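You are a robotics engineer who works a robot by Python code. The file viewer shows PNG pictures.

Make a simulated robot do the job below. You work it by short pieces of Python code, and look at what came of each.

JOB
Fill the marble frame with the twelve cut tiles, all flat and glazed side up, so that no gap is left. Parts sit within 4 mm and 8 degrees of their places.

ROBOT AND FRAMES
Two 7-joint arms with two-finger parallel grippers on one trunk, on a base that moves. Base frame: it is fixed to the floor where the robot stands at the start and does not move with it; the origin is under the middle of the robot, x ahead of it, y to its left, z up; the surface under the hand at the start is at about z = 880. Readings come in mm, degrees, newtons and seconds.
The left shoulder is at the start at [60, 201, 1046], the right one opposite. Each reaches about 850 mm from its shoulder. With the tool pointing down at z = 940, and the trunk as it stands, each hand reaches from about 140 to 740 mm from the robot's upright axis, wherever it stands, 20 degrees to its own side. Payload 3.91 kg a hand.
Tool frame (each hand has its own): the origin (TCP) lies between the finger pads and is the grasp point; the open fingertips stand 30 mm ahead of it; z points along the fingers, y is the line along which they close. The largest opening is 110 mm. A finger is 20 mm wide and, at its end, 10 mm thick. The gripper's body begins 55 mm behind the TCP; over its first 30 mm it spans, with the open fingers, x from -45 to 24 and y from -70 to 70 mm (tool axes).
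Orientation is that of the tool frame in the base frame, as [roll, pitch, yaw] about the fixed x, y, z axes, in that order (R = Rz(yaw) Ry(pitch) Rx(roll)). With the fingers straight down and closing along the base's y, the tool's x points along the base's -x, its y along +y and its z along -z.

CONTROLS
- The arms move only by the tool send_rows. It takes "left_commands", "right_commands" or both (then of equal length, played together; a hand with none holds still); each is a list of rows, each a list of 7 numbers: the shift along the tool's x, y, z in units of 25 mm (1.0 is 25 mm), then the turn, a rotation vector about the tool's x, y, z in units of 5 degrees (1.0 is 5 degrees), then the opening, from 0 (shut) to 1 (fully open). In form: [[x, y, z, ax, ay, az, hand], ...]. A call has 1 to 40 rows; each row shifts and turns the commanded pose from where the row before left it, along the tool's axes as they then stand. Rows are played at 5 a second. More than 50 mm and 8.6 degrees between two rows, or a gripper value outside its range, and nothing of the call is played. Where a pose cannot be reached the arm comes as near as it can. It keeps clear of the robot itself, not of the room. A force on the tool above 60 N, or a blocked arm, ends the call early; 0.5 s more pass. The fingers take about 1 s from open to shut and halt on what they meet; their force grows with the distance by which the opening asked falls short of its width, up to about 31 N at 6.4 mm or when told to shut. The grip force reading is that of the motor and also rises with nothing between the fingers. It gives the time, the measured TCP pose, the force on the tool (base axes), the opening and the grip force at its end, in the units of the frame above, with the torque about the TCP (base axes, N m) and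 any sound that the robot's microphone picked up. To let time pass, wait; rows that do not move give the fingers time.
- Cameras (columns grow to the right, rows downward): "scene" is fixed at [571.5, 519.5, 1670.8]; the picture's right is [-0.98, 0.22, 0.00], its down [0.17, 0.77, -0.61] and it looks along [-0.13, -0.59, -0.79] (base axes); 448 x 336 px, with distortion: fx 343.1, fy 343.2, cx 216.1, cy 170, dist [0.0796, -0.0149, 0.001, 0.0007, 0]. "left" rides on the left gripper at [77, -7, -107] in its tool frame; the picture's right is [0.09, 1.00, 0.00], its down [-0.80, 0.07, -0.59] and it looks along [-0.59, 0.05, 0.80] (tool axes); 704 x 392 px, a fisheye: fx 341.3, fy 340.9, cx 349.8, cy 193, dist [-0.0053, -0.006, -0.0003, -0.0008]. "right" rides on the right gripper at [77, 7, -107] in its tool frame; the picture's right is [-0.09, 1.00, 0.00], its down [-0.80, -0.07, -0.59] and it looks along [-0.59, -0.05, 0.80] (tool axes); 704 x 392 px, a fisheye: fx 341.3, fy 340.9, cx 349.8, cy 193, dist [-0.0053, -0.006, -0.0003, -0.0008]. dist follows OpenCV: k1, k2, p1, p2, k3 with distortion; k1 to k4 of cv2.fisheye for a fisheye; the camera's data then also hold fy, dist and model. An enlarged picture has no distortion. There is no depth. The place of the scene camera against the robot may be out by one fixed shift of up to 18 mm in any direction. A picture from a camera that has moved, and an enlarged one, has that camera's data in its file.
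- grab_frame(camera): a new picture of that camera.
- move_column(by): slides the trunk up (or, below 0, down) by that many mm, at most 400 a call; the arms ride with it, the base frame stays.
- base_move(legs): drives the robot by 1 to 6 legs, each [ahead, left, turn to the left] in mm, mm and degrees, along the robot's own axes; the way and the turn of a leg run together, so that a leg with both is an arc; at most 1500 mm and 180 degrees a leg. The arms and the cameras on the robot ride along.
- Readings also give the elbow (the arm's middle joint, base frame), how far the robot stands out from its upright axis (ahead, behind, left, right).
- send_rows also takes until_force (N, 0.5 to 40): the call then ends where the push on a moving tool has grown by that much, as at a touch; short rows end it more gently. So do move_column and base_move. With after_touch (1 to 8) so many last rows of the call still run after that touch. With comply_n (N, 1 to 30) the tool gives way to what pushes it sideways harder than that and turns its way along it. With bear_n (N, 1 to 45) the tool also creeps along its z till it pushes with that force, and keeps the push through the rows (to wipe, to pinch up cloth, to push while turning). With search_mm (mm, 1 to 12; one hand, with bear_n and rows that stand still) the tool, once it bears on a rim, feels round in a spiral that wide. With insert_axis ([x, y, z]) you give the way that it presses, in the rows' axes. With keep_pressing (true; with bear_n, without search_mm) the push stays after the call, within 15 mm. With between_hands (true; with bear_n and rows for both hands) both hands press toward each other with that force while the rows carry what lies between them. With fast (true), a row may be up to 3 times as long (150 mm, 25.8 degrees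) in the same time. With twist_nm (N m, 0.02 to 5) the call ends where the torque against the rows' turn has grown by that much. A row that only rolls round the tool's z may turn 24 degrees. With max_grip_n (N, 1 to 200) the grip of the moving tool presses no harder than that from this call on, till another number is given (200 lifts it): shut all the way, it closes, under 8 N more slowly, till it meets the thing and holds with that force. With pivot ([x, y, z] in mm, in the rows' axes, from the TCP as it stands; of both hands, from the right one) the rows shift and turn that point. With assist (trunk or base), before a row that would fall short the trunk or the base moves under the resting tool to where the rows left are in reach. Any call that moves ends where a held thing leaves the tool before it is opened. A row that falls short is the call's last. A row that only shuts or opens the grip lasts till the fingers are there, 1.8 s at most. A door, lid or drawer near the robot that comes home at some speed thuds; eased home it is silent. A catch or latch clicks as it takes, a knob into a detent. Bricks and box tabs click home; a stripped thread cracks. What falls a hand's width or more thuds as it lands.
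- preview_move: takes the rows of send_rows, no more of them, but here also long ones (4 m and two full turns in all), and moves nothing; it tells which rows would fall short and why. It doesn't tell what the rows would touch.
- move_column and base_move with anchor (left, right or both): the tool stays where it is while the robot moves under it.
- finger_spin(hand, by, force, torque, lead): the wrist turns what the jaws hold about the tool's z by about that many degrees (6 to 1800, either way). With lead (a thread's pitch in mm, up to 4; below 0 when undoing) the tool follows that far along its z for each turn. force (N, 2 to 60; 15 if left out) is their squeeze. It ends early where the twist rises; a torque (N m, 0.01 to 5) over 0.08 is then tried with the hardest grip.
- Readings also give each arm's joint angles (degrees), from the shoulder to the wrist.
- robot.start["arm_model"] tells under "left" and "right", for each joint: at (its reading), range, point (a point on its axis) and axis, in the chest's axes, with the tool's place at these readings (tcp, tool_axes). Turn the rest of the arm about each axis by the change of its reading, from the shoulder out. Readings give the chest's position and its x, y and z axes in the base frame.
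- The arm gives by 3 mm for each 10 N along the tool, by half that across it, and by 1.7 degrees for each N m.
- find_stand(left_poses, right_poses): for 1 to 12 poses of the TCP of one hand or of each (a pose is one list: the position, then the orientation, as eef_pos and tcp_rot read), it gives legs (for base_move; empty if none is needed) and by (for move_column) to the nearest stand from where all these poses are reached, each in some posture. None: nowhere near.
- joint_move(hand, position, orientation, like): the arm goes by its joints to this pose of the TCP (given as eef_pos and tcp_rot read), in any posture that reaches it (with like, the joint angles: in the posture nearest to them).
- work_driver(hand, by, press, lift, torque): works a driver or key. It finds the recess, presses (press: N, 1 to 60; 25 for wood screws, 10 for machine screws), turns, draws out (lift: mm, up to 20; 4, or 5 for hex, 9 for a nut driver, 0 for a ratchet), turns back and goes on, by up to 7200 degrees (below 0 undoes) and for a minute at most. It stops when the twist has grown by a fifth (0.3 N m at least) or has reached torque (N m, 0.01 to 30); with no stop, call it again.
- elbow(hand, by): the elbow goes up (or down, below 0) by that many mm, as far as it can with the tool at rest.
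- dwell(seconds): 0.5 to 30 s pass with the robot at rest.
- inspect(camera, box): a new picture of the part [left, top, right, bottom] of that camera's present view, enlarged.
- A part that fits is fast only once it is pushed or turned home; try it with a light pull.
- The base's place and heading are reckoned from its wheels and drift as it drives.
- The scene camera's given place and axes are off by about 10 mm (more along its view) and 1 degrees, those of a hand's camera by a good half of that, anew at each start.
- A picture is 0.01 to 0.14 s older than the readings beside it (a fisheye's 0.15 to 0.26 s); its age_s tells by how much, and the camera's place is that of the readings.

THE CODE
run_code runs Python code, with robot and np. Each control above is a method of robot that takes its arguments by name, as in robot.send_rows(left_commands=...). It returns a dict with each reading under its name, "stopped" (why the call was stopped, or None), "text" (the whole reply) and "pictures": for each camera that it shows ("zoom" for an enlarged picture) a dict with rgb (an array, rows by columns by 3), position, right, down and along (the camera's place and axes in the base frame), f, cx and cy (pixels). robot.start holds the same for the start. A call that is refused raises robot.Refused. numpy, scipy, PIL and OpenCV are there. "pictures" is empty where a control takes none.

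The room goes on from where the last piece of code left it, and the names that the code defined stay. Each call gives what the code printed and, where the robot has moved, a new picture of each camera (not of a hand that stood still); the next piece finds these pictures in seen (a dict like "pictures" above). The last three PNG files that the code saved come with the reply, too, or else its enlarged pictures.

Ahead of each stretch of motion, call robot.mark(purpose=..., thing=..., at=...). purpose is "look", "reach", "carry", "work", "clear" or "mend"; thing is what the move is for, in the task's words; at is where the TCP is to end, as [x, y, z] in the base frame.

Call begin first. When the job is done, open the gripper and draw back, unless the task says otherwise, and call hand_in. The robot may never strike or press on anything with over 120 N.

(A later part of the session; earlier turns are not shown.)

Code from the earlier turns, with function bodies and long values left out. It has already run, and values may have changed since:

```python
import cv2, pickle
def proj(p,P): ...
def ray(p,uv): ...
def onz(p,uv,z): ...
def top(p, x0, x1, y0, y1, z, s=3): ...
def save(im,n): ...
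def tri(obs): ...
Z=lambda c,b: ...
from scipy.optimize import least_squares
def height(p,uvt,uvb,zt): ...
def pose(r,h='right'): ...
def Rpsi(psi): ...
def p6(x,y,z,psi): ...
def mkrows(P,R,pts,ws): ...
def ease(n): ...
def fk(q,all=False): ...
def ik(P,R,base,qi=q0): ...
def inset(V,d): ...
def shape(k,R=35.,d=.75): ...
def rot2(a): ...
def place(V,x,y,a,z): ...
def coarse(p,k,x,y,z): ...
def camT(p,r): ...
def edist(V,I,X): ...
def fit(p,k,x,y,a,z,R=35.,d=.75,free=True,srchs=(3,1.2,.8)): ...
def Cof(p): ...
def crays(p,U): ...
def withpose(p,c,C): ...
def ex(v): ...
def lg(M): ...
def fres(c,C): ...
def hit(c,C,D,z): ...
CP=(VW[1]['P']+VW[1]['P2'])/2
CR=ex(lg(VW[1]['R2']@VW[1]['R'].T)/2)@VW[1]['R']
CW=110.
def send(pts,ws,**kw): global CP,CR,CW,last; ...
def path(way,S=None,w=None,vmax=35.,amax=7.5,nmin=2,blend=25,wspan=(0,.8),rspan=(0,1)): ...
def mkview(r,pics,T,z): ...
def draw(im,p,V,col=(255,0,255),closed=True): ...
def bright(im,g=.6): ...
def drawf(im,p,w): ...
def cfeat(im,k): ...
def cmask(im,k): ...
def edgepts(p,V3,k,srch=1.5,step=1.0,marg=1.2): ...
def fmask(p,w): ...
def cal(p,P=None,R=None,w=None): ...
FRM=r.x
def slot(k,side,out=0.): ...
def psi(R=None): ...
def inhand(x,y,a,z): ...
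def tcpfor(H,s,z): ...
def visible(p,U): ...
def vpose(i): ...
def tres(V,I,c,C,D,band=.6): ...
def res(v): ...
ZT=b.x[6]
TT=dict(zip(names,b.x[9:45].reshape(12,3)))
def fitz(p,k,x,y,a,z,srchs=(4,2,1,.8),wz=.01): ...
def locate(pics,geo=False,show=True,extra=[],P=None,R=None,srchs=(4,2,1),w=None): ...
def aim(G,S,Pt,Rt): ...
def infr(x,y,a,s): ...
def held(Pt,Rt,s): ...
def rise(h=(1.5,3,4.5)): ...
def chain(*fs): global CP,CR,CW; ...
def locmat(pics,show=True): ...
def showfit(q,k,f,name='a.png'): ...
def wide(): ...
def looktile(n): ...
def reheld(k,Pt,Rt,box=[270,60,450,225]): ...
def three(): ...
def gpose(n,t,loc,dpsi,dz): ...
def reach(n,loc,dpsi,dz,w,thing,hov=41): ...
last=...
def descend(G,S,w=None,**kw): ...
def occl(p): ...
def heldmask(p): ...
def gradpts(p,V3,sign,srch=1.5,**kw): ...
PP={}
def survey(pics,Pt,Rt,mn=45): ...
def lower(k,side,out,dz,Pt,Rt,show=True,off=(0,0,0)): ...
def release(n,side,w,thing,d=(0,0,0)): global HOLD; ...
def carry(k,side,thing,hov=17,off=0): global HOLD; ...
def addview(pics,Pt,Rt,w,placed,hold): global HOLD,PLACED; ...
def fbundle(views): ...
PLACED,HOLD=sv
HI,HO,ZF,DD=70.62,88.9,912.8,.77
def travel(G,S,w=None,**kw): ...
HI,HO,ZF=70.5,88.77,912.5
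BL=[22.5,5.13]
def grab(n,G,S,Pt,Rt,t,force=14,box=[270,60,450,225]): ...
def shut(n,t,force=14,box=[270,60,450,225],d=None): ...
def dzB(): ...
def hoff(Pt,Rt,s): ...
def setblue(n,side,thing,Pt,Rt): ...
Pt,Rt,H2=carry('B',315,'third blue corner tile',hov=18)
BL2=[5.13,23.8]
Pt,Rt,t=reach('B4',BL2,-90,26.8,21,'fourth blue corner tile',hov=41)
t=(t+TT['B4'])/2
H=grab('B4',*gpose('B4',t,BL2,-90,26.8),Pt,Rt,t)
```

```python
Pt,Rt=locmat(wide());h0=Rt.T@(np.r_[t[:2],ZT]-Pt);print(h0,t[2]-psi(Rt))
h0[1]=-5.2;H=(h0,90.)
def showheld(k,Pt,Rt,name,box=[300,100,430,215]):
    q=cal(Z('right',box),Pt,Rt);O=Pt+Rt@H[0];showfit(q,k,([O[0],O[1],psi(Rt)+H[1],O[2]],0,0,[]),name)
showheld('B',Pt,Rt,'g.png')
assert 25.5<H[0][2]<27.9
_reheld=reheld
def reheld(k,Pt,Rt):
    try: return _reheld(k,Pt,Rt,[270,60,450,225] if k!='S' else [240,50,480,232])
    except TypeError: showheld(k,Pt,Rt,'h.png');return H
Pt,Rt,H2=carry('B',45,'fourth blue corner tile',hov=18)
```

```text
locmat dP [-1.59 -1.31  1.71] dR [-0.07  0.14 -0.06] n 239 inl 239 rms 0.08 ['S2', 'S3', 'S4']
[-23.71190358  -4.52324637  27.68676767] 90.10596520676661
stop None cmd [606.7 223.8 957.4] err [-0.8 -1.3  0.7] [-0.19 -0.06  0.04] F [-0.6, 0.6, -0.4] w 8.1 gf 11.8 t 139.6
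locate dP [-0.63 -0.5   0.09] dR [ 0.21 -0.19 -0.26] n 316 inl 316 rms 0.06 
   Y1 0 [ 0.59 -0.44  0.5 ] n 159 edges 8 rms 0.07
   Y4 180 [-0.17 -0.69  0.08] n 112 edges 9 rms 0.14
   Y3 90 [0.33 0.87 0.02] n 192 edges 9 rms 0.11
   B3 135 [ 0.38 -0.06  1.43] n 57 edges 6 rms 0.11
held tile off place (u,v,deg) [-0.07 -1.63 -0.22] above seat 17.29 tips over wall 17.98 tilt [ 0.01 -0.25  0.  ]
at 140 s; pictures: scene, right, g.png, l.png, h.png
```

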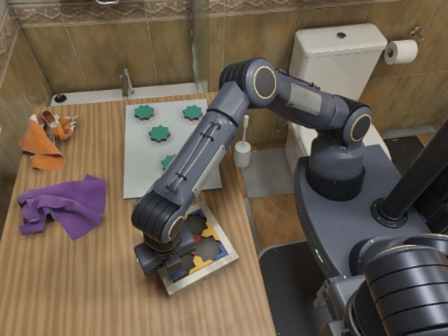

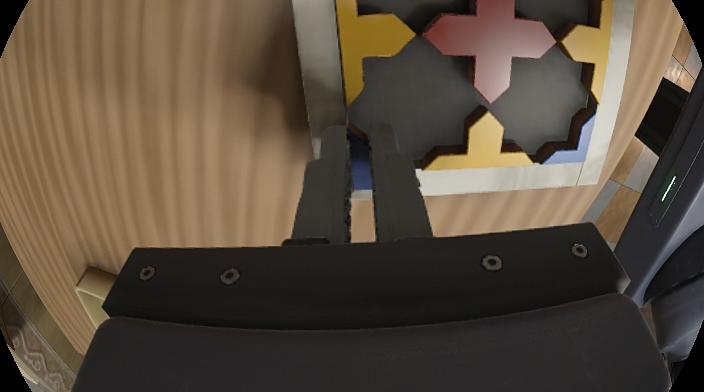

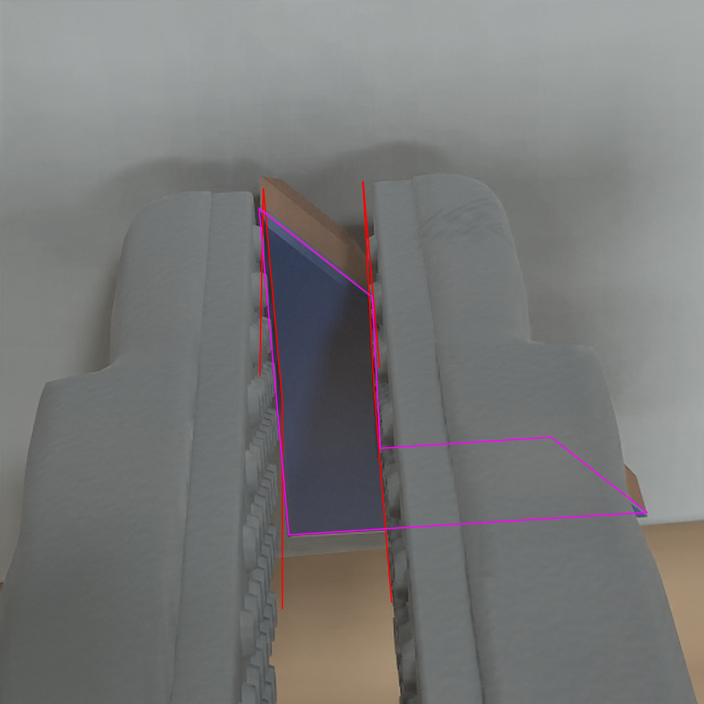

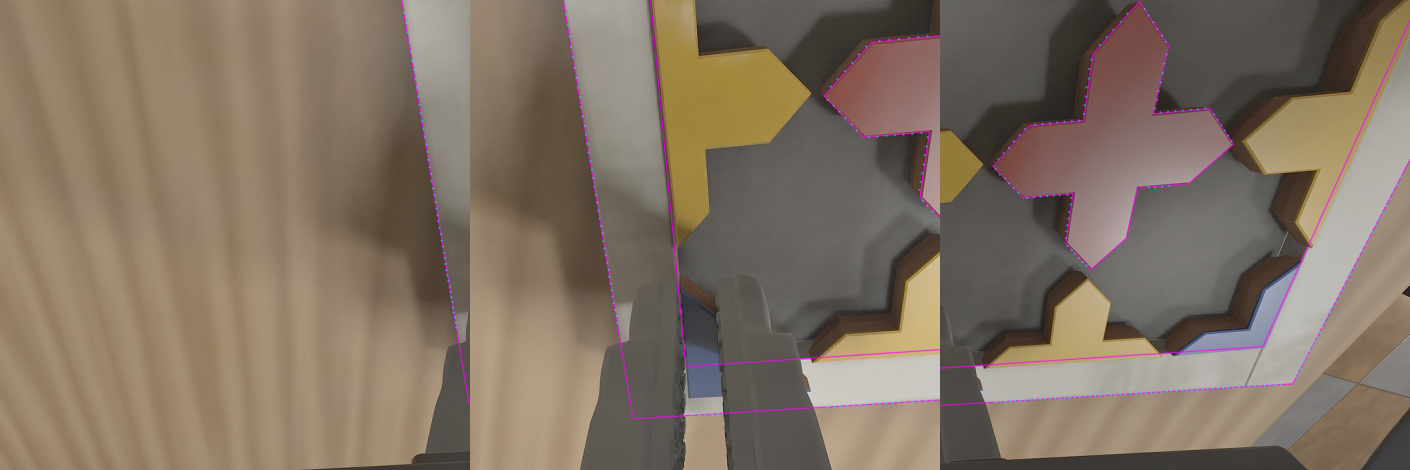

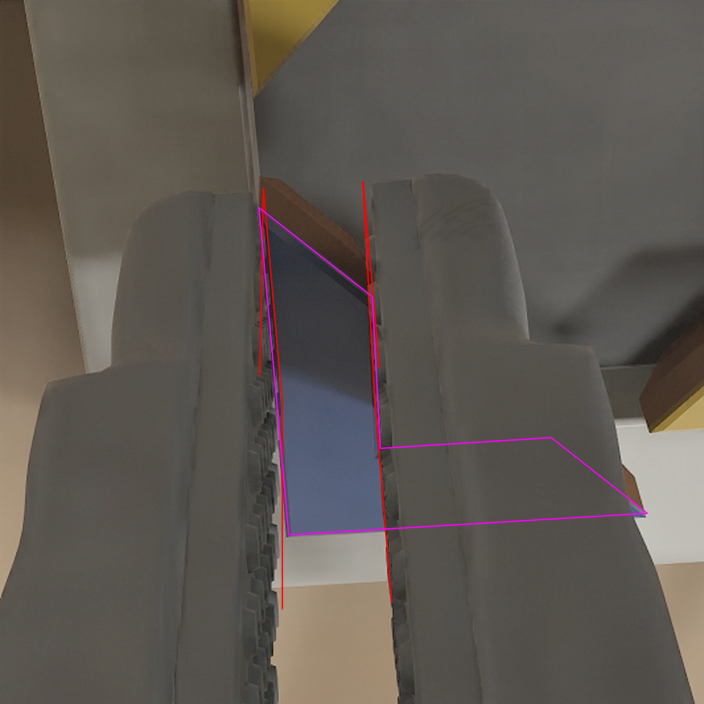

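```python
H=(H[0]+[-.2,0,0],90.)
e,Pt,Rt=setblue('B4',45,'fourth blue corner tile',Pt,Rt)
print({n:t.round(1) for n,t in TT.items()})
```

```text
stop None cmd [607.1 226.1 942.2] err [-1.6 -1.   0.5] [-0.18 -0.3  -0.19] F [-0.1, -0.4, -0.1] w 8.1 gf 12.3 t 141.5
locate dP [-1.21 -1.26  0.26] dR [ 0.18 -0.2  -0.28] n 282 inl 282 rms 0.07 
   Y1 0 [ 0.58 -0.42  0.57] n 160 edges 8 rms 0.05
   Y4 180 [-0.28 -0.67 -0.08] n 77 edges 7 rms 0.11
   Y3 90 [0.32 0.9  0.05] n 189 edges 9 rms 0.16
   B3 135 [ 0.41 -0.11  1.53] n 98 edges 6 rms 0.08
held tile off place (u,v,deg) [ 0.15  0.07 -0.24] above seat 2.28 tips over wall 2.98 tilt [-0.01 -0.26  0.  ]
stop None cmd [607.4 226.8 942.2] err [-1.  -1.5  2.2] [-0.15 -0.4   0.21] F [0.4, 0.1, 0.1] w 15.0 gf 0.2 t 142.6
locate dP [-1.44 -0.75  0.76] dR [ 0.11 -0.08 -0.17] n 272 inl 272 rms 0.07 
released B4 [0.33 0.73 0.37] rms 0.06 42 free dz -1.42
{'S1': array([ 463.5, -291.4,   22.7]), 'S2': array([557.5, -96.5,  23.3]), 'S3': array([ 579.9, -221.5,   31.2]), 'S4': array([ 616.2, -324.8,   17. ])}
at 143 s; pictures: scene, right, r.png
```

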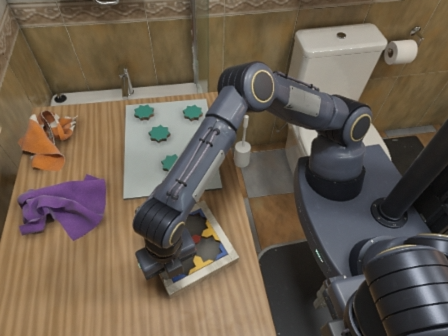

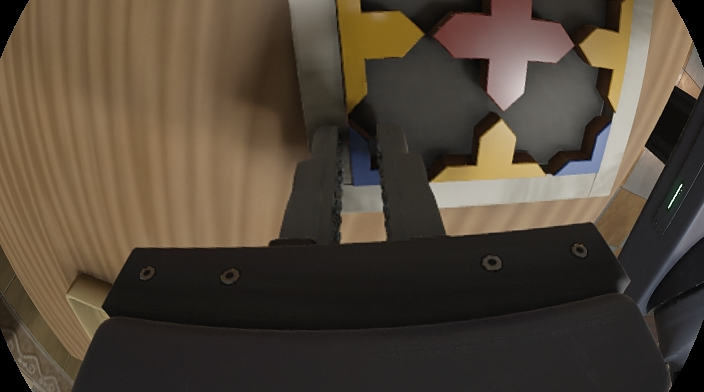

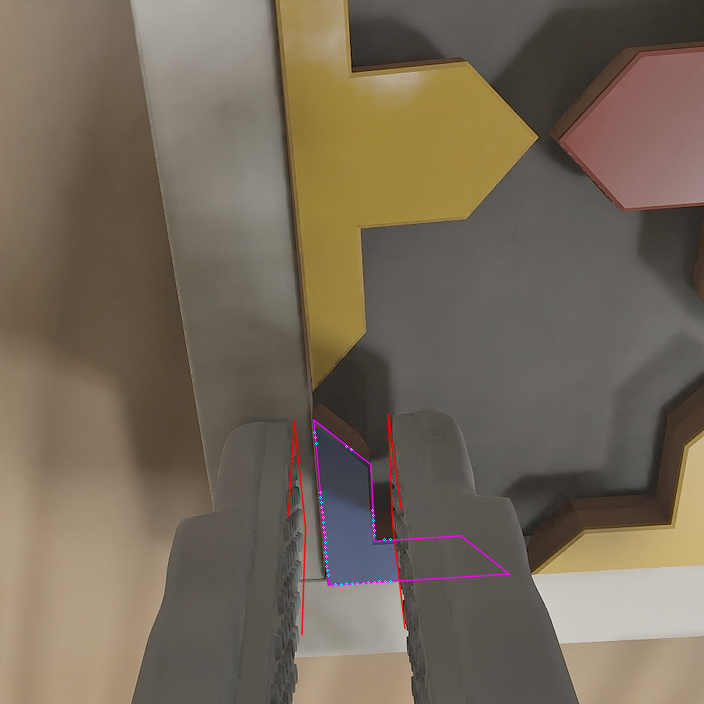

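```python
Pt,Rt,t=reach('S4',[0,0],22.5,27.3,73,'first green star tile',hov=41)
```

```text
stop None cmd [ 617.4 -324.8  941.9] err [-0.2 -2.1  1.7] [ 0.13 -0.15  0.27] F [-0.2, -0.9, 0.0] w 73.2 gf 0.0 t 149.6
locmat dP [-2.31 -1.57  1.2 ] dR [-0.18 -0.47 -0.31] n 263 inl 237 rms 0.09 ['S1', 'S3', 'S4']
S4 [ 616.2  -324.8    16.98  901.93] was [ 616.22 -324.84   17.03] rms 0.09 167 free z 901.58
at 150 s; pictures: scene, right, a.png
```

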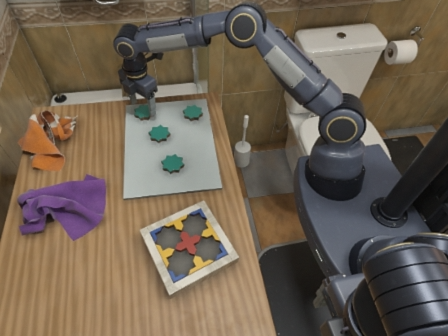

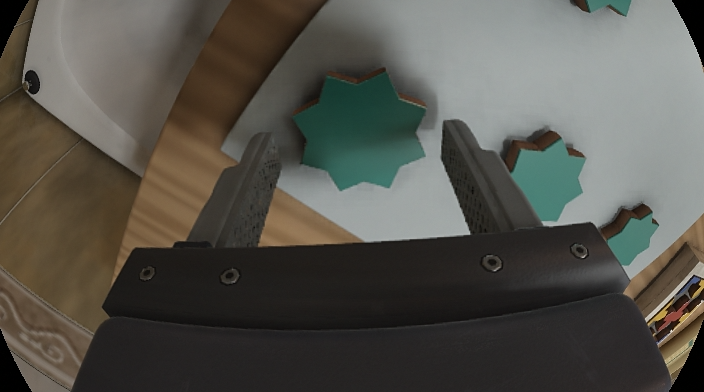

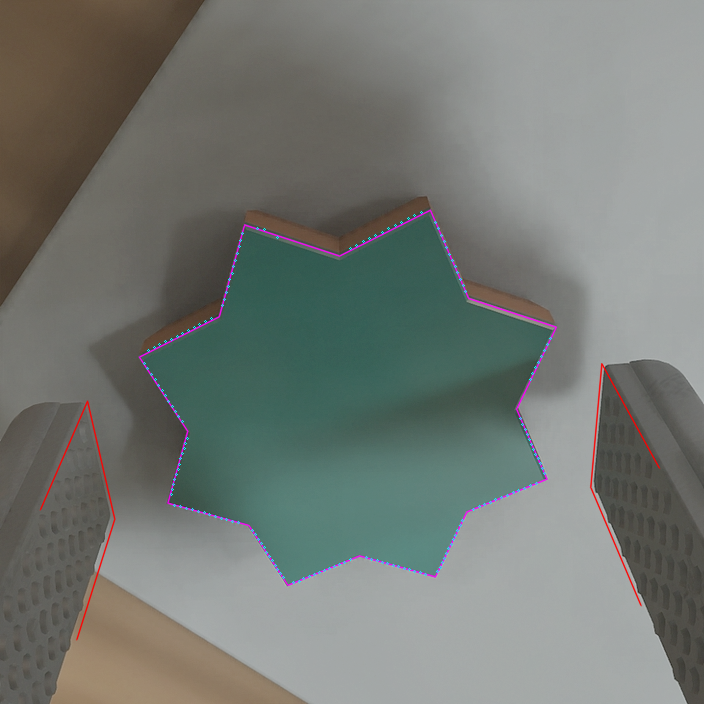

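```python
H=grab('S4',*gpose('S4',t,[0,0],22.5,27.3),Pt,Rt,t,force=16,box=[250,50,470,228])
```

```text
stop None cmd [ 618.5 -323.2  927.8] err [-2.4 -1.8  1.3] [ 0.11 -0.36  0.18] F [1.0, -0.1, -0.9] w 73.2 gf 0.0 t 151.5
locmat dP [-2.06 -0.5   1.81] dR [-0.16 -0.33 -0.21] n 262 inl 240 rms 0.1 ['S1', 'S3', 'S4']
before closing [ 0.02  0.   -0.01] hand err (tool axes) [-0.88  0.67 -0.36]
stop None cmd [ 618.3 -324.3  927.4] err [-0.1 -1.3  0.9] [ 0.14 -0.07  0.08] F [0.0, -0.3, -0.3] w 60.1 gf 14.7 t 153.1
locmat dP [-1.44 -0.29  0.39] dR [-0.02 -0.17  0.08] n 102 inl 100 rms 0.06 ['S1', 'S3']
in hand [ 0.95  0.07 25.88] -22.49 rms 0.09 142
at 153 s; pictures: scene, right, g.png
```

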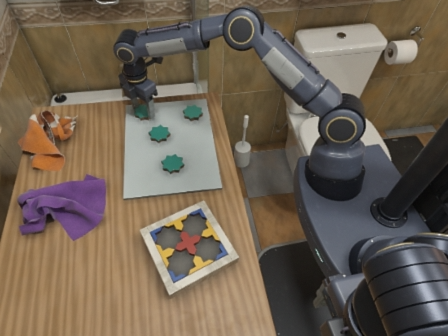

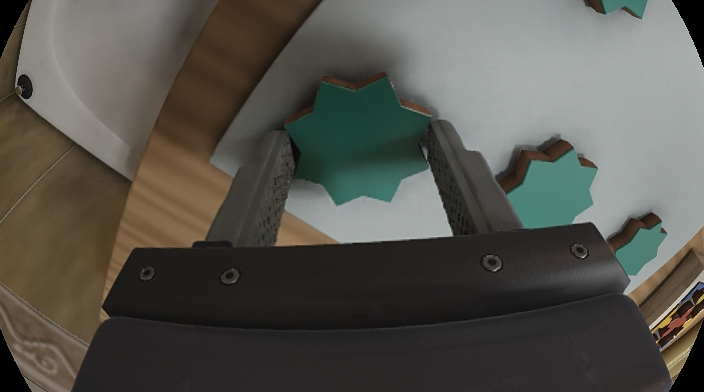

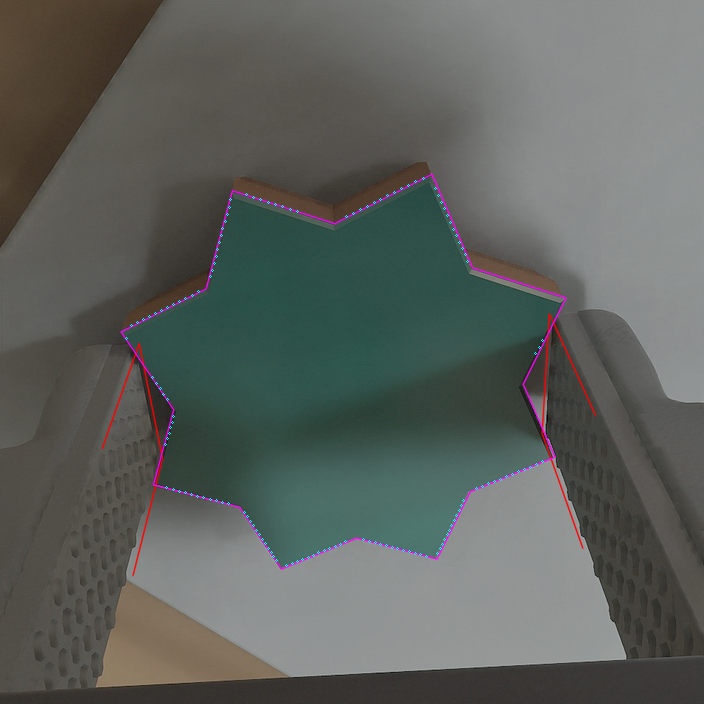

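```python
def star6(Pt,Rt):
    z=Z('right',[250,50,470,228]);q=cal(z,Pt,Rt);O=Pt+Rt@H[0]
    f=fitz(q,'S',O[0],O[1],psi(Rt)+H[1],O[2],srchs=(2,1,.8));D=crays(z,f[3]);c=q['position'];C=Cof(q)
    def g(v):
        M=ex([v[4],v[5],0]);o=v[[0,1,3]];return tres(place(shape('S',35,DD),0,0,v[2],0),f[2],M.T@(c-o),M.T@C,D)[0]
    r=least_squares(g,np.r_[f[0],0,0],loss='soft_l1',f_scale=.1)
    print('star free z',(Rt.T@(f[0][[0,1,3]]-Pt)).round(2),' 6dof',(Rt.T@(r.x[[0,1,3]]-Pt)).round(2),'tilt',r.x[4:].round(1))
def est(n): return np.median(np.array(PP[n][-5:]),0)
def bestoff(side):
    Vs=[place(shape('C',35,DD),*FRM[:3],0)[:,:2]]
    for n,(k,s) in PLACED.items():
        e=est(n) if n in PP else np.zeros(3);p=slot(k,s);Vs.append(place(shape(k,35,DD),*(p[:2]+rot2(FRM[2])@e[:2]),p[2]+e[2],0)[:,:2])
    s=slot('S',side);Vs=[(V-s[:2]).astype(np.float32) for V in Vs]
    def cl(v):
        V=place(shape('S',35,DD),*(rot2(FRM[2])@v[:2]),s[2]+v[2],0)[:,:2].astype(np.float32)
        d=[-cv2.pointPolygonTest(W,(float(a),float(b_)),True) for W in Vs for a,b_ in V]+[-cv2.pointPolygonTest(V,(float(a),float(b_)),True) for W in Vs for a,b_ in W]
        d+=list(HI-np.abs((V+s[:2]-FRM[:2])@rot2(FRM[2])).max(1));return np.array(d)
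    r=least_squares(lambda v:np.exp(-1.5*cl(v)),[.01,.01,.01],diff_step=None,jac=lambda v:np.array([(np.exp(-1.5*cl(v+.02*e))-np.exp(-1.5*cl(v-.02*e)))/.04 for e in np.eye(3)]).T)
    print('best offset',r.x.round(2),'clearance',cl(r.x).min().round(2));return r.x
PP.setdefault('B4',[np.array([.33,.73,.37])]);PP.setdefault('B1',[np.array([0,-.59,.5])])
Pt,Rt,H2=carry('S',225,'first green star tile',hov=20);star6(Pt,Rt);off=bestoff(225)
```

```text
stop None cmd [534.3 118.5 957.6] err [-1.5 -2.5  0.4] [-0.   -0.    0.05] F [0.4, 0.0, -1.4] w 60.1 gf 13.8 t 159.2
locate dP [-1.35 -0.06  0.23] dR [ 0.03 -0.41 -0.17] n 322 inl 298 rms 0.05 
   Y4 180 [-0.34 -0.64 -0.04] n 169 edges 8 rms 0.08
   B3 135 [ 0.23 -0.06  1.54] n 106 edges 6 rms 0.06
   B2 225 [-0.74 -0.72 -0.63] n 136 edges 6 rms 0.12
in hand now [ 0.93 -0.1  25.88] -22.41 rms 0.13 144 free dz -0.55
held tile off place (u,v,deg) [-0.67 -1.   -0.12] above seat 19.43 tips over wall 18.31 tilt [ 0.03 -0.41 -0.  ]
star free z [ 0.67 -0.11 26.36]  6dof [ 0.41 -0.07 27.08] tilt [-0.  -1.3]
best offset [-0.07 -0.56  0.06] clearance 1.03
at 159 s; pictures: scene, right, l.png, h.png
```

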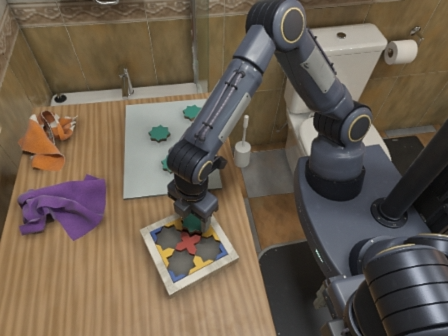

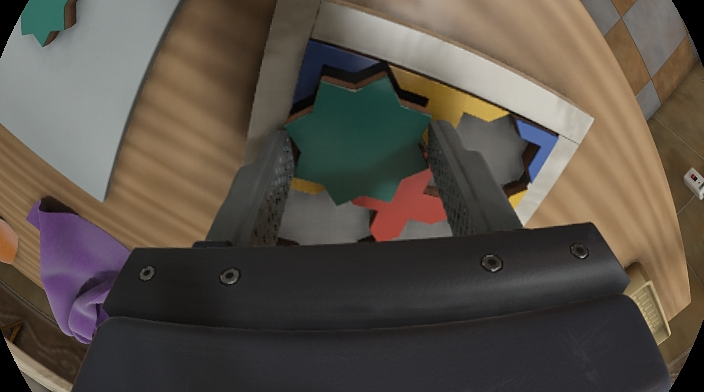

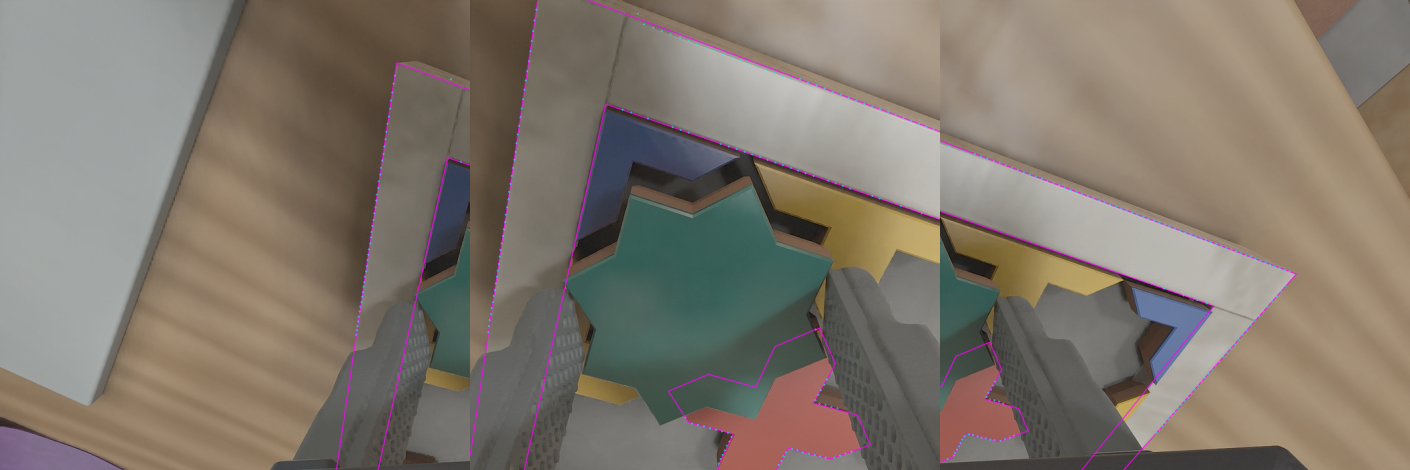

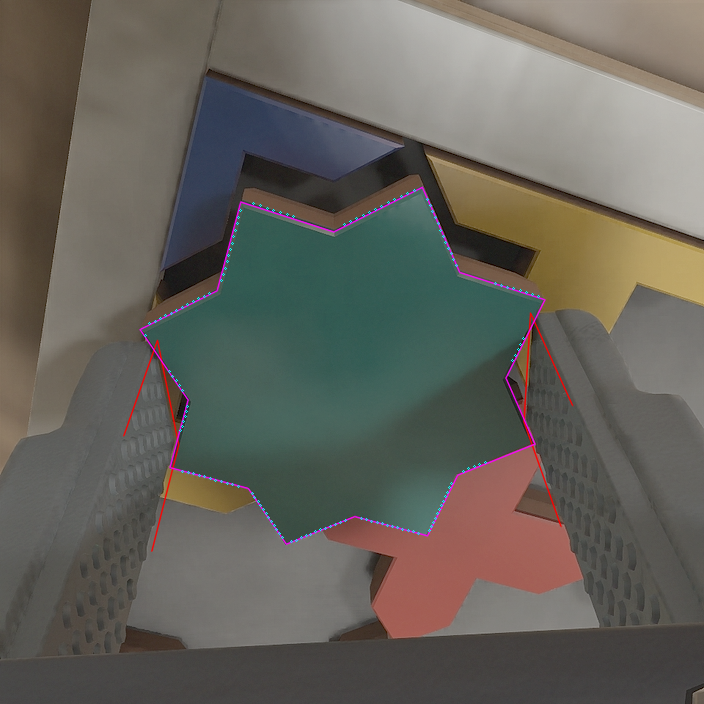

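```python
H=(np.array([.67,-.11,26.36]),H2[1])
def dzS(): return 33.1-H[0][2]
Pt,Rt=lower('S',225,0,dzS(),Pt,Rt,show=False,off=off);print(last['right_torque']);H2=reheld('S',Pt,Rt)
```

```text
stop None cmd [534.6 119.  945.4] err [-2.7 -0.8  0.7] [ 0.2  -0.14 -0.05] F [-0.7, 0.0, -1.3] w 60.1 gf 14.1 t 160.9
locate dP [-1.75 -0.89  0.1 ] dR [-0.06 -0.16 -0.16] n 304 inl 279 rms 0.07 
   Y4 180 [-0.35 -0.65 -0.08] n 147 edges 5 rms 0.06
   B3 135 [ 0.24 -0.05  1.54] n 106 edges 6 rms 0.06
   B2 225 [-0.62 -0.71 -0.6 ] n 111 edges 3 rms 0.2
held tile off place (u,v,deg) [-0.72 -1.18 -0.04] above seat 6.61 tips over wall 5.97 tilt [ 0.11  0.11 -0.  ]
[0.03, -0.01, 0.05]
in hand now [ 0.75 -0.14 26.36] -22.59 rms 0.11 149 free dz -0.47
at 161 s; pictures: scene, right, h.png
```

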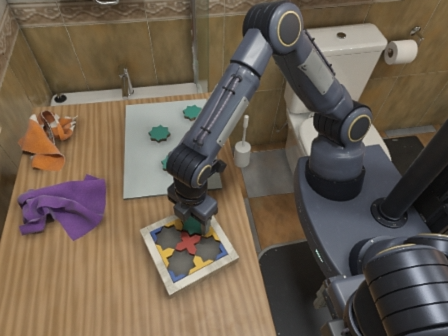

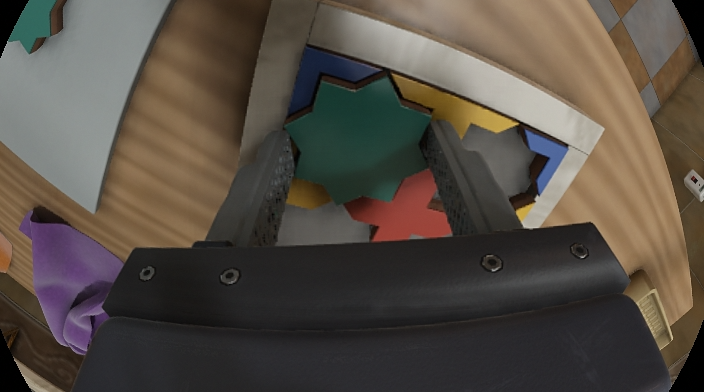

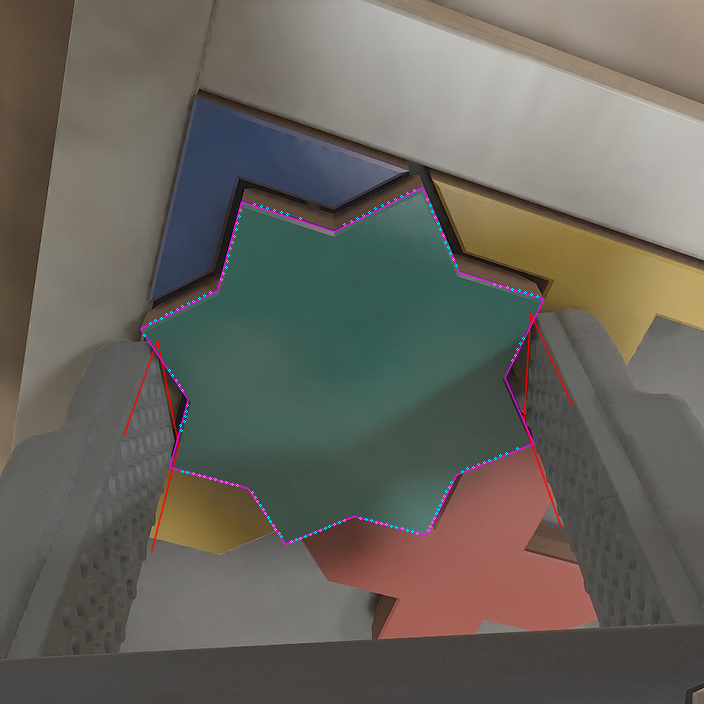

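```python
e,Pt,Rt=release('S4',225,68,'first green star tile',(.55,.55,0))
pics=three();survey(pics,Pt,Rt)
```

```text
stop None cmd [534.9 119.7 945.4] err [-1.2 -3.4 -0.4] [ 0.23  0.14 -0.15] F [-0.4, -0.6, -1.0] w 67.9 gf 0.1 t 162.0
locate dP [-1.22 -1.27 -0.41] dR [-0.14 -0.37 -0.08] n 380 inl 341 rms 0.07 
released S4 [ 0.34 -1.1  -0.03] rms 0.12 152 free dz -1.11
   Y4 180 [-0.32 -0.63 -0.01] n 203 edges 8 rms 0.1
   Y2 -90 [ 0.25 -1.03 -0.2 ] n 162 edges 9 rms 0.32
   B3 135 [ 0.25 -0.06  1.55] n 106 edges 6 rms 0.06
   B2 225 [-0.6  -0.66 -0.51] n 161 edges 6 rms 0.14
   S4 225 [ 0.32 -1.14 -0.05] n 287 edges 16 rms 0.24
at 162 s; pictures: scene, right, r.png
```

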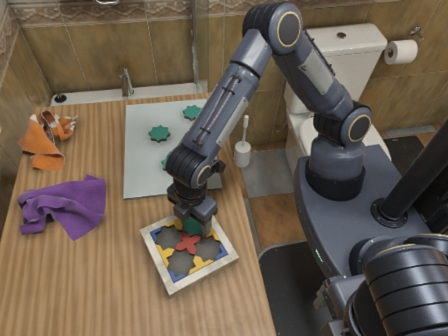

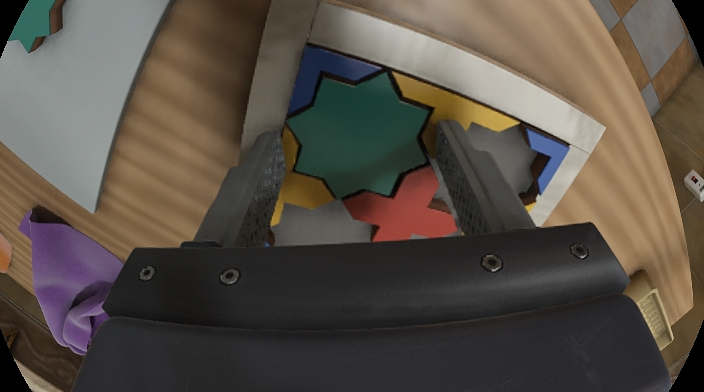

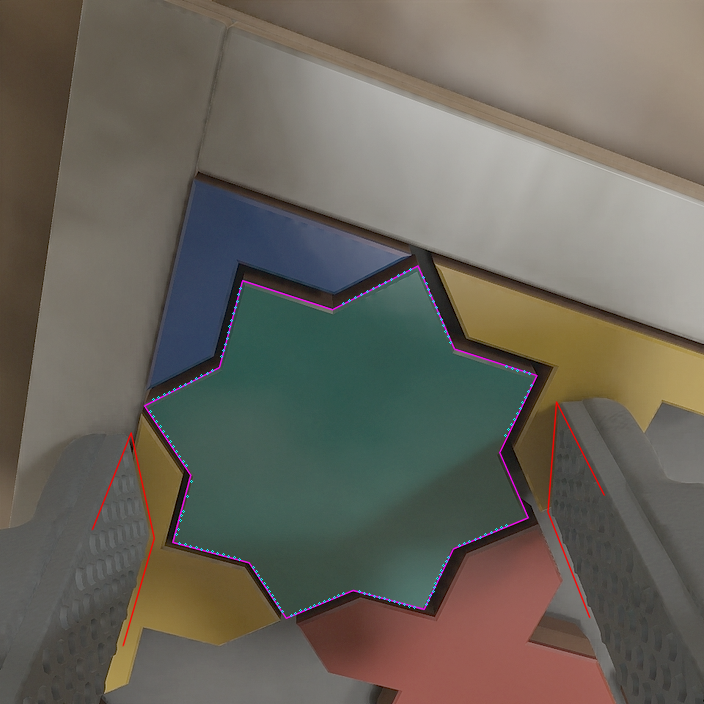

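```python
def shut(n,t,force=16,box=None,d=None):
    if d is None: send([(CP,CR)],[0],max_grip_n=force)
    else: send([(CP+.7*d,CR)]*3,[CW,CW,0],max_grip_n=force)
    TT.pop(n,None);Pt,Rt=CP+[-1.7,-.8,1.3],CR
    q=cal(Z('right',[250,50,470,228]),Pt,Rt);f=fitz(q,'S',*t,ZT);showfit(q,'S',f,'g.png')
    f=fitz(q,'S',*f[0][:3],f[0][3]+.3,srchs=(1,1),wz=100)
    Hh=(Rt.T@(f[0][[0,1,3]]-Pt),(f[0][2]-psi(Rt)+180)%360-180);print('in hand',Hh[0].round(2),round(Hh[1],2),'rms',round(f[1],2),len(f[2]))
    return Hh
def fetchstar(n,side,thing):
    global H
    Pt,Rt,t=reach(n,[0,0],22.5,27.5,73,thing,hov=41)
    assert np.abs(t-TT[n]).max()<1.5
    H=grab(n,*gpose(n,t,[0,0],22.5,27.5),Pt,Rt,t,force=16)
    assert 25.5<H[0][2]<28.8 and 57<last['right_width']<62
    Pt,Rt,H2=carry('S',side,thing,hov=20);star6(Pt,Rt);return Pt,Rt,H2,bestoff(side)
Pt,Rt,H2,off=fetchstar('S1',315,'second green star tile')
```

```text
stop None cmd [ 464.7 -291.4  941.9] err [-1.5 -3.9  2. ] [-0.14 -0.14 -0.18] F [0.0, -0.1, 0.1] w 70.9 gf 0.0 t 167.3
locmat dP [-2.2  -1.93  1.52] dR [-0.09 -0.   -0.07] n 141 inl 126 rms 0.08 ['S1']
S1 [ 463.47 -291.43   22.7   901.93] was [ 463.48 -291.45   22.68] rms 0.07 165 free z 902.06
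stop None cmd [ 465.7 -289.5  927.8] err [-0.6 -3.2  0.5] [-0.3  -0.36  0.04] F [-0.6, -0.3, 0.2] w 70.9 gf 0.1 t 169.2
locmat dP [-1.68 -2.22  1.41] dR [-0.15 -0.03 -0.09] n 146 inl 129 rms 0.11 ['S1']
before closing [-0.01  0.01  0.01] hand err (tool axes) [-0.17 -0.58  0.21]
stop None cmd [ 465.7 -289.5  927.8] err [-0.6 -3.  -0. ] [-0.24 -0.14 -0.06] F [-0.2, -0.8, -0.1] w 60.4 gf 15.5 t 170.5
in hand [ 0.97  0.07 26.2 ] -23.0 rms 0.11 132
stop None cmd [601.5 138.  957.9] err [-1.7 -1.4  0.5] [ 0.14 -0.01 -0.07] F [-0.4, -0.3, -0.3] w 60.4 gf 15.7 t 175.8
locate dP [-1.19 -0.9   2.03] dR [ 0.05 -0.14 -0.21] n 329 inl 322 rms 0.06 
   Y1 0 [ 0.56 -0.31  0.55] n 98 edges 3 rms 0.18
   Y4 180 [-0.15 -0.61 -0.05] n 79 edges 7 rms 0.04
   Y2 -90 [-0.06 -0.96 -0.34] n 193 edges 8 rms 0.11
   Y3 90 [0.42 0.92 0.07] n 160 edges 9 rms 0.07
   B3 135 [ 0.31 -0.04  1.51] n 106 edges 6 rms 0.05
   S4 225 [ 0.44 -1.03 -0.24] n 139 edges 10 rms 0.07
in hand now [ 1.04  0.03 26.2 ] -22.95 rms 0.07 155 free dz -0.63
held tile off place (u,v,deg) [-0.84 -1.74 -0.28] above seat 21.23 tips over wall 20.43 tilt [ 0.19 -0.15  0.  ]
star free z [ 0.69  0.01 26.82]  6dof [ 0.67  0.01 26.89] tilt [ 0.1 -0.1]
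best offset [ 0.01 -0.35 -0.22] clearance 1.24
at 176 s; pictures: scene, right, g.png, l.png, h.png
```

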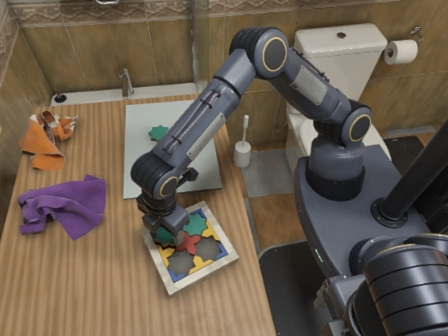

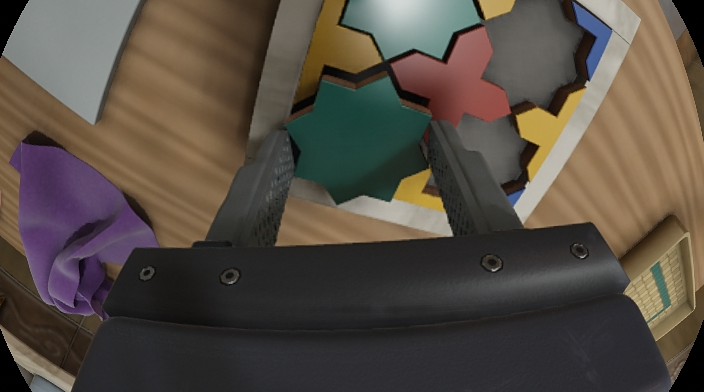

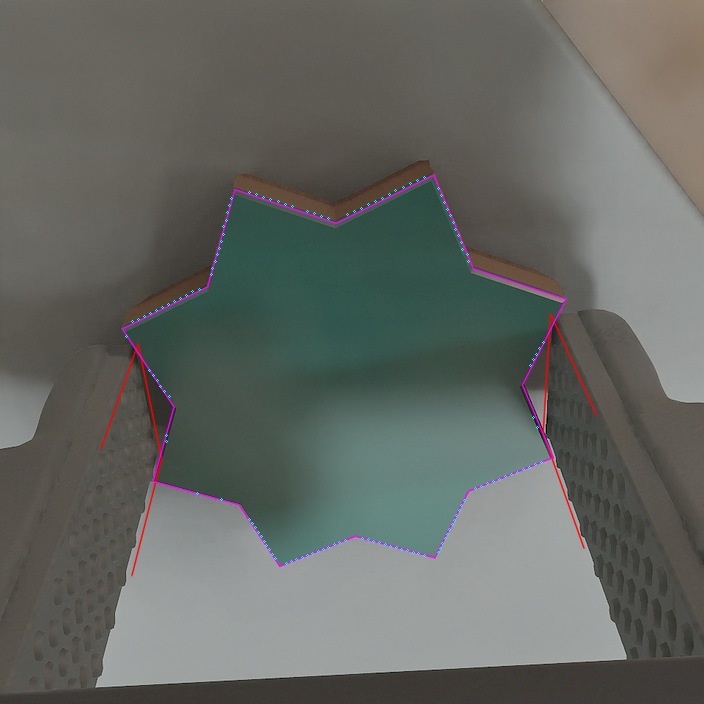

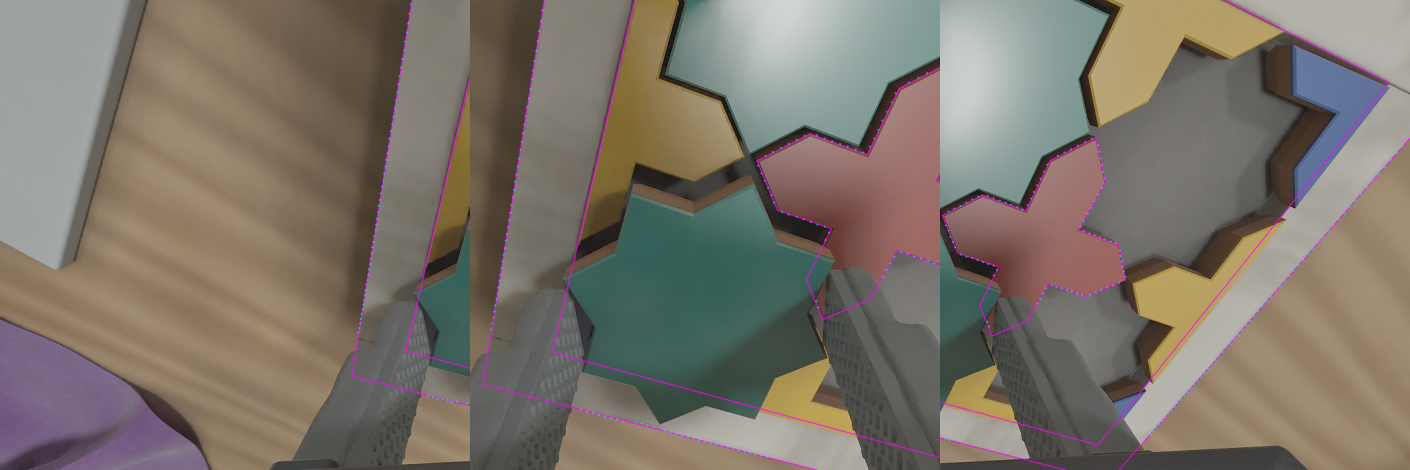

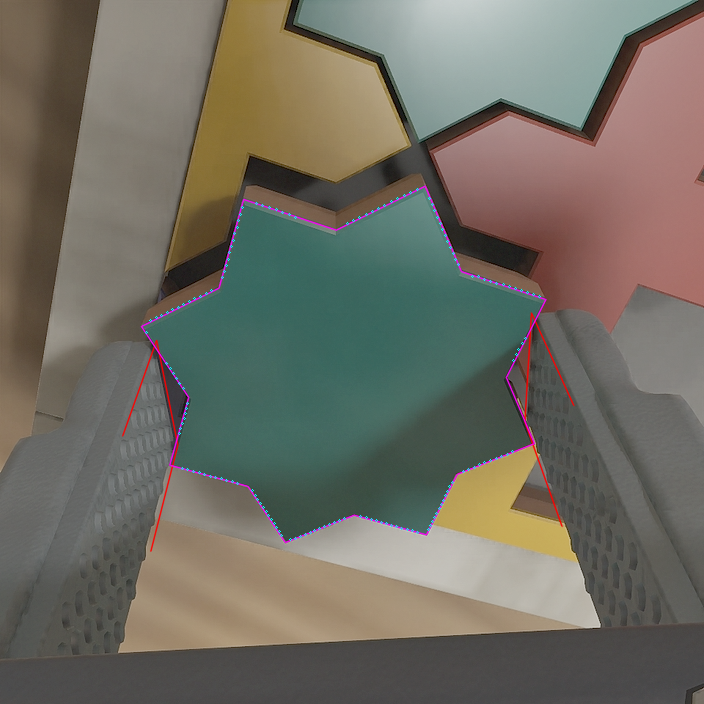

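```python
def setstar(n,side,thing,Pt,Rt,off):
    Pt=Pt.copy();Pt[2]=CP[2]+.6*(Pt[2]-CP[2])+.4*.6
    Pt,Rt=lower('S',side,0,dzS(),Pt,Rt,show=False,off=off)
    e,dz=hoff(Pt,Rt,slot('S',side));e=e-off;F=np.array(last['right_contact_force'])
    assert np.abs(e[:2]).max()<1.3 and dz<dzS()+1.6 and np.linalg.norm(F+[0,0,.7])<3
    d=(-.9*e[0],-.9*e[1],min(0,dzS()-dz)) if np.abs(e[:2]).max()>.45 or dz-dzS()>.7 else (0,0,0)
    return release(n,side,68,thing,d)
H=(np.array([.72,.01,26.75]),H2[1])
e,Pt,Rt=setstar('S1',315,'second green star tile',Pt,Rt,off)
```

```text
stop None cmd [601.8 139.5 944.1] err [-0.4 -2.7 -0. ] [0.06 0.   0.02] F [-0.5, -0.2, 0.3] w 59.9 gf 14.7 t 177.5
locate dP [-0.63 -0.71  0.  ] dR [-0.13 -0.11 -0.29] n 280 inl 273 rms 0.06 
   Y1 0 [ 0.53 -0.34  0.61] n 101 edges 3 rms 0.19
   Y4 180 [-0.19 -0.59 -0.1 ] n 75 edges 7 rms 0.06
   Y2 -90 [ 0.   -0.94 -0.19] n 169 edges 5 rms 0.05
   Y3 90 [0.41 0.93 0.06] n 160 edges 9 rms 0.08
   B3 135 [0.36 0.03 1.42] n 83 edges 6 rms 0.06
   S4 225 [ 0.44 -1.03 -0.29] n 147 edges 9 rms 0.08
held tile off place (u,v,deg) [ 0.54 -0.43 -0.21] above seat 4.9 tips over wall 4.65 tilt [-0.26  0.05  0.  ]
stop None cmd [601.3 139.4 944.1] err [-0.4 -2.7 -0. ] [-0.08  0.02 -0.18] F [0.1, 0.4, -0.2] w 68.0 gf 0.0 t 178.7
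locate dP [-0.5  -0.79  0.34] dR [-0.11 -0.1  -0.12] n 294 inl 288 rms 0.07 
released S1 [ 0.41 -0.59 -0.36] rms 0.13 159 free dz -0.78
at 179 s; pictures: scene, right, r.png
```

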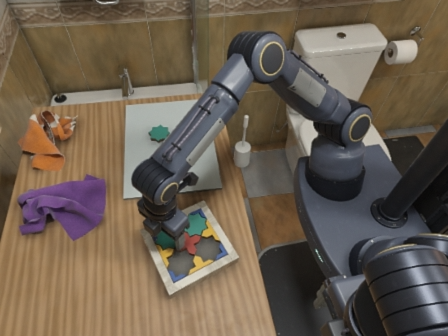

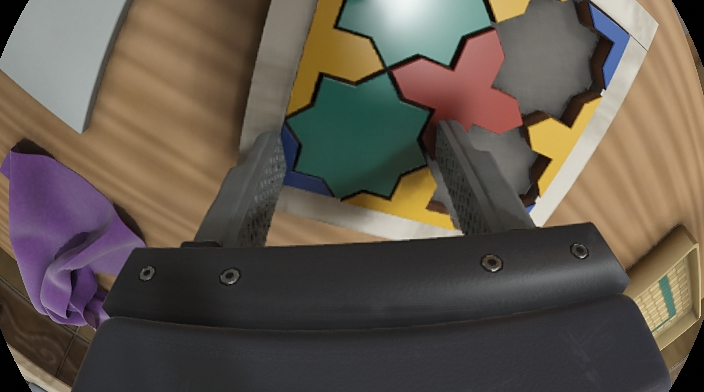

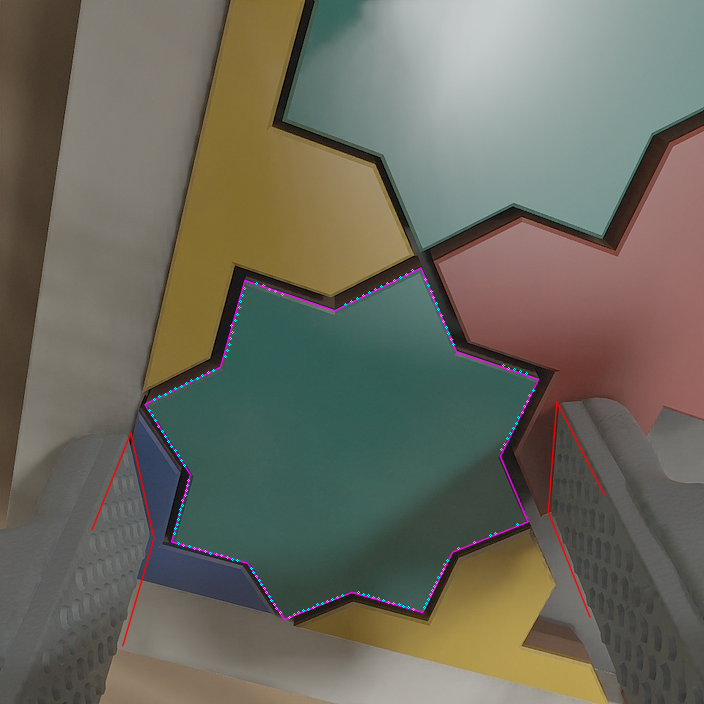

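```python
PP['S1']=[e]
Pt,Rt,H2,off=fetchstar('S3',45,'third green star tile')
```

```text
stop None cmd [ 581.1 -221.5  941.9] err [-1.  -3.1  1.5] [0.14 0.02 0.13] F [0.7, -0.4, -0.6] w 70.9 gf 0.0 t 183.8
locmat dP [-1.69 -2.55  1.49] dR [-0.18  0.09 -0.04] n 150 inl 147 rms 0.1 ['S3']
S3 [ 579.9  -221.45   31.17  901.93] was [ 579.92 -221.47   31.17] rms 0.08 184 free z 902.06
stop None cmd [ 581.6 -218.9  927.8] err [-0.9 -2.   2.4] [0.1  0.13 0.22] F [0.8, 0.4, 0.2] w 70.9 gf 0.0 t 185.7
locmat dP [-1.49 -1.68  1.38] dR [-0.16  0.04 -0.01] n 161 inl 157 rms 0.09 ['S3']
before closing [-0.01 -0.    0.  ] hand err (tool axes) [-0.82  0.35  0.21]
stop None cmd [ 581.4 -219.5  928. ] err [-1.2 -2.9  2.6] [ 0.06 -0.09  0.22] F [-0.4, -0.2, 0.1] w 59.9 gf 14.8 t 187.2
in hand [ 0.03 -0.04 27.47] -22.61 rms 0.09 157
stop None cmd [581.2 204.7 959.2] err [-1.4 -1.6  1.5] [-0.28  0.03  0.32] F [-0.9, -0.1, -0.8] w 59.6 gf 14.6 t 192.9
locate dP [-0.5  -0.03  0.03] dR [-0.01 -0.07 -0.16] n 324 inl 320 rms 0.1 
   Y1 0 [ 0.75 -0.33  0.41] n 76 edges 5 rms 0.22
   Y2 -90 [ 0.17 -0.92 -0.06] n 128 edges 8 rms 0.13
   Y3 90 [ 0.48  0.96 -0.04] n 196 edges 8 rms 0.09
   B3 135 [0.41 0.01 1.57] n 52 edges 4 rms 0.02
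   B1 315 [-0.07 -0.58  0.63] n 106 edges 6 rms 0.05
   S4 225 [ 0.34 -1.03 -0.13] n 100 edges 7 rms 0.06
   S1 315 [ 0.36 -0.55 -0.19] n 265 edges 16 rms 0.12
in hand now [ 0.14 -0.16 27.47] -22.62 rms 0.11 130 free dz -1.07
held tile off place (u,v,deg) [-0.04 -1.31  0.16] above seat 19.24 tips over wall 19.7 tilt [-0.29 -0.04  0.  ]
star free z [-0.46 -0.24 28.55]  6dof [-0.13 -0.17 27.88] tilt [-0.4  0.5]
best offset [ 0.27  0.13 -0.16] clearance 1.32
at 193 s; pictures: scene, right, g.png, l.png, h.png
```

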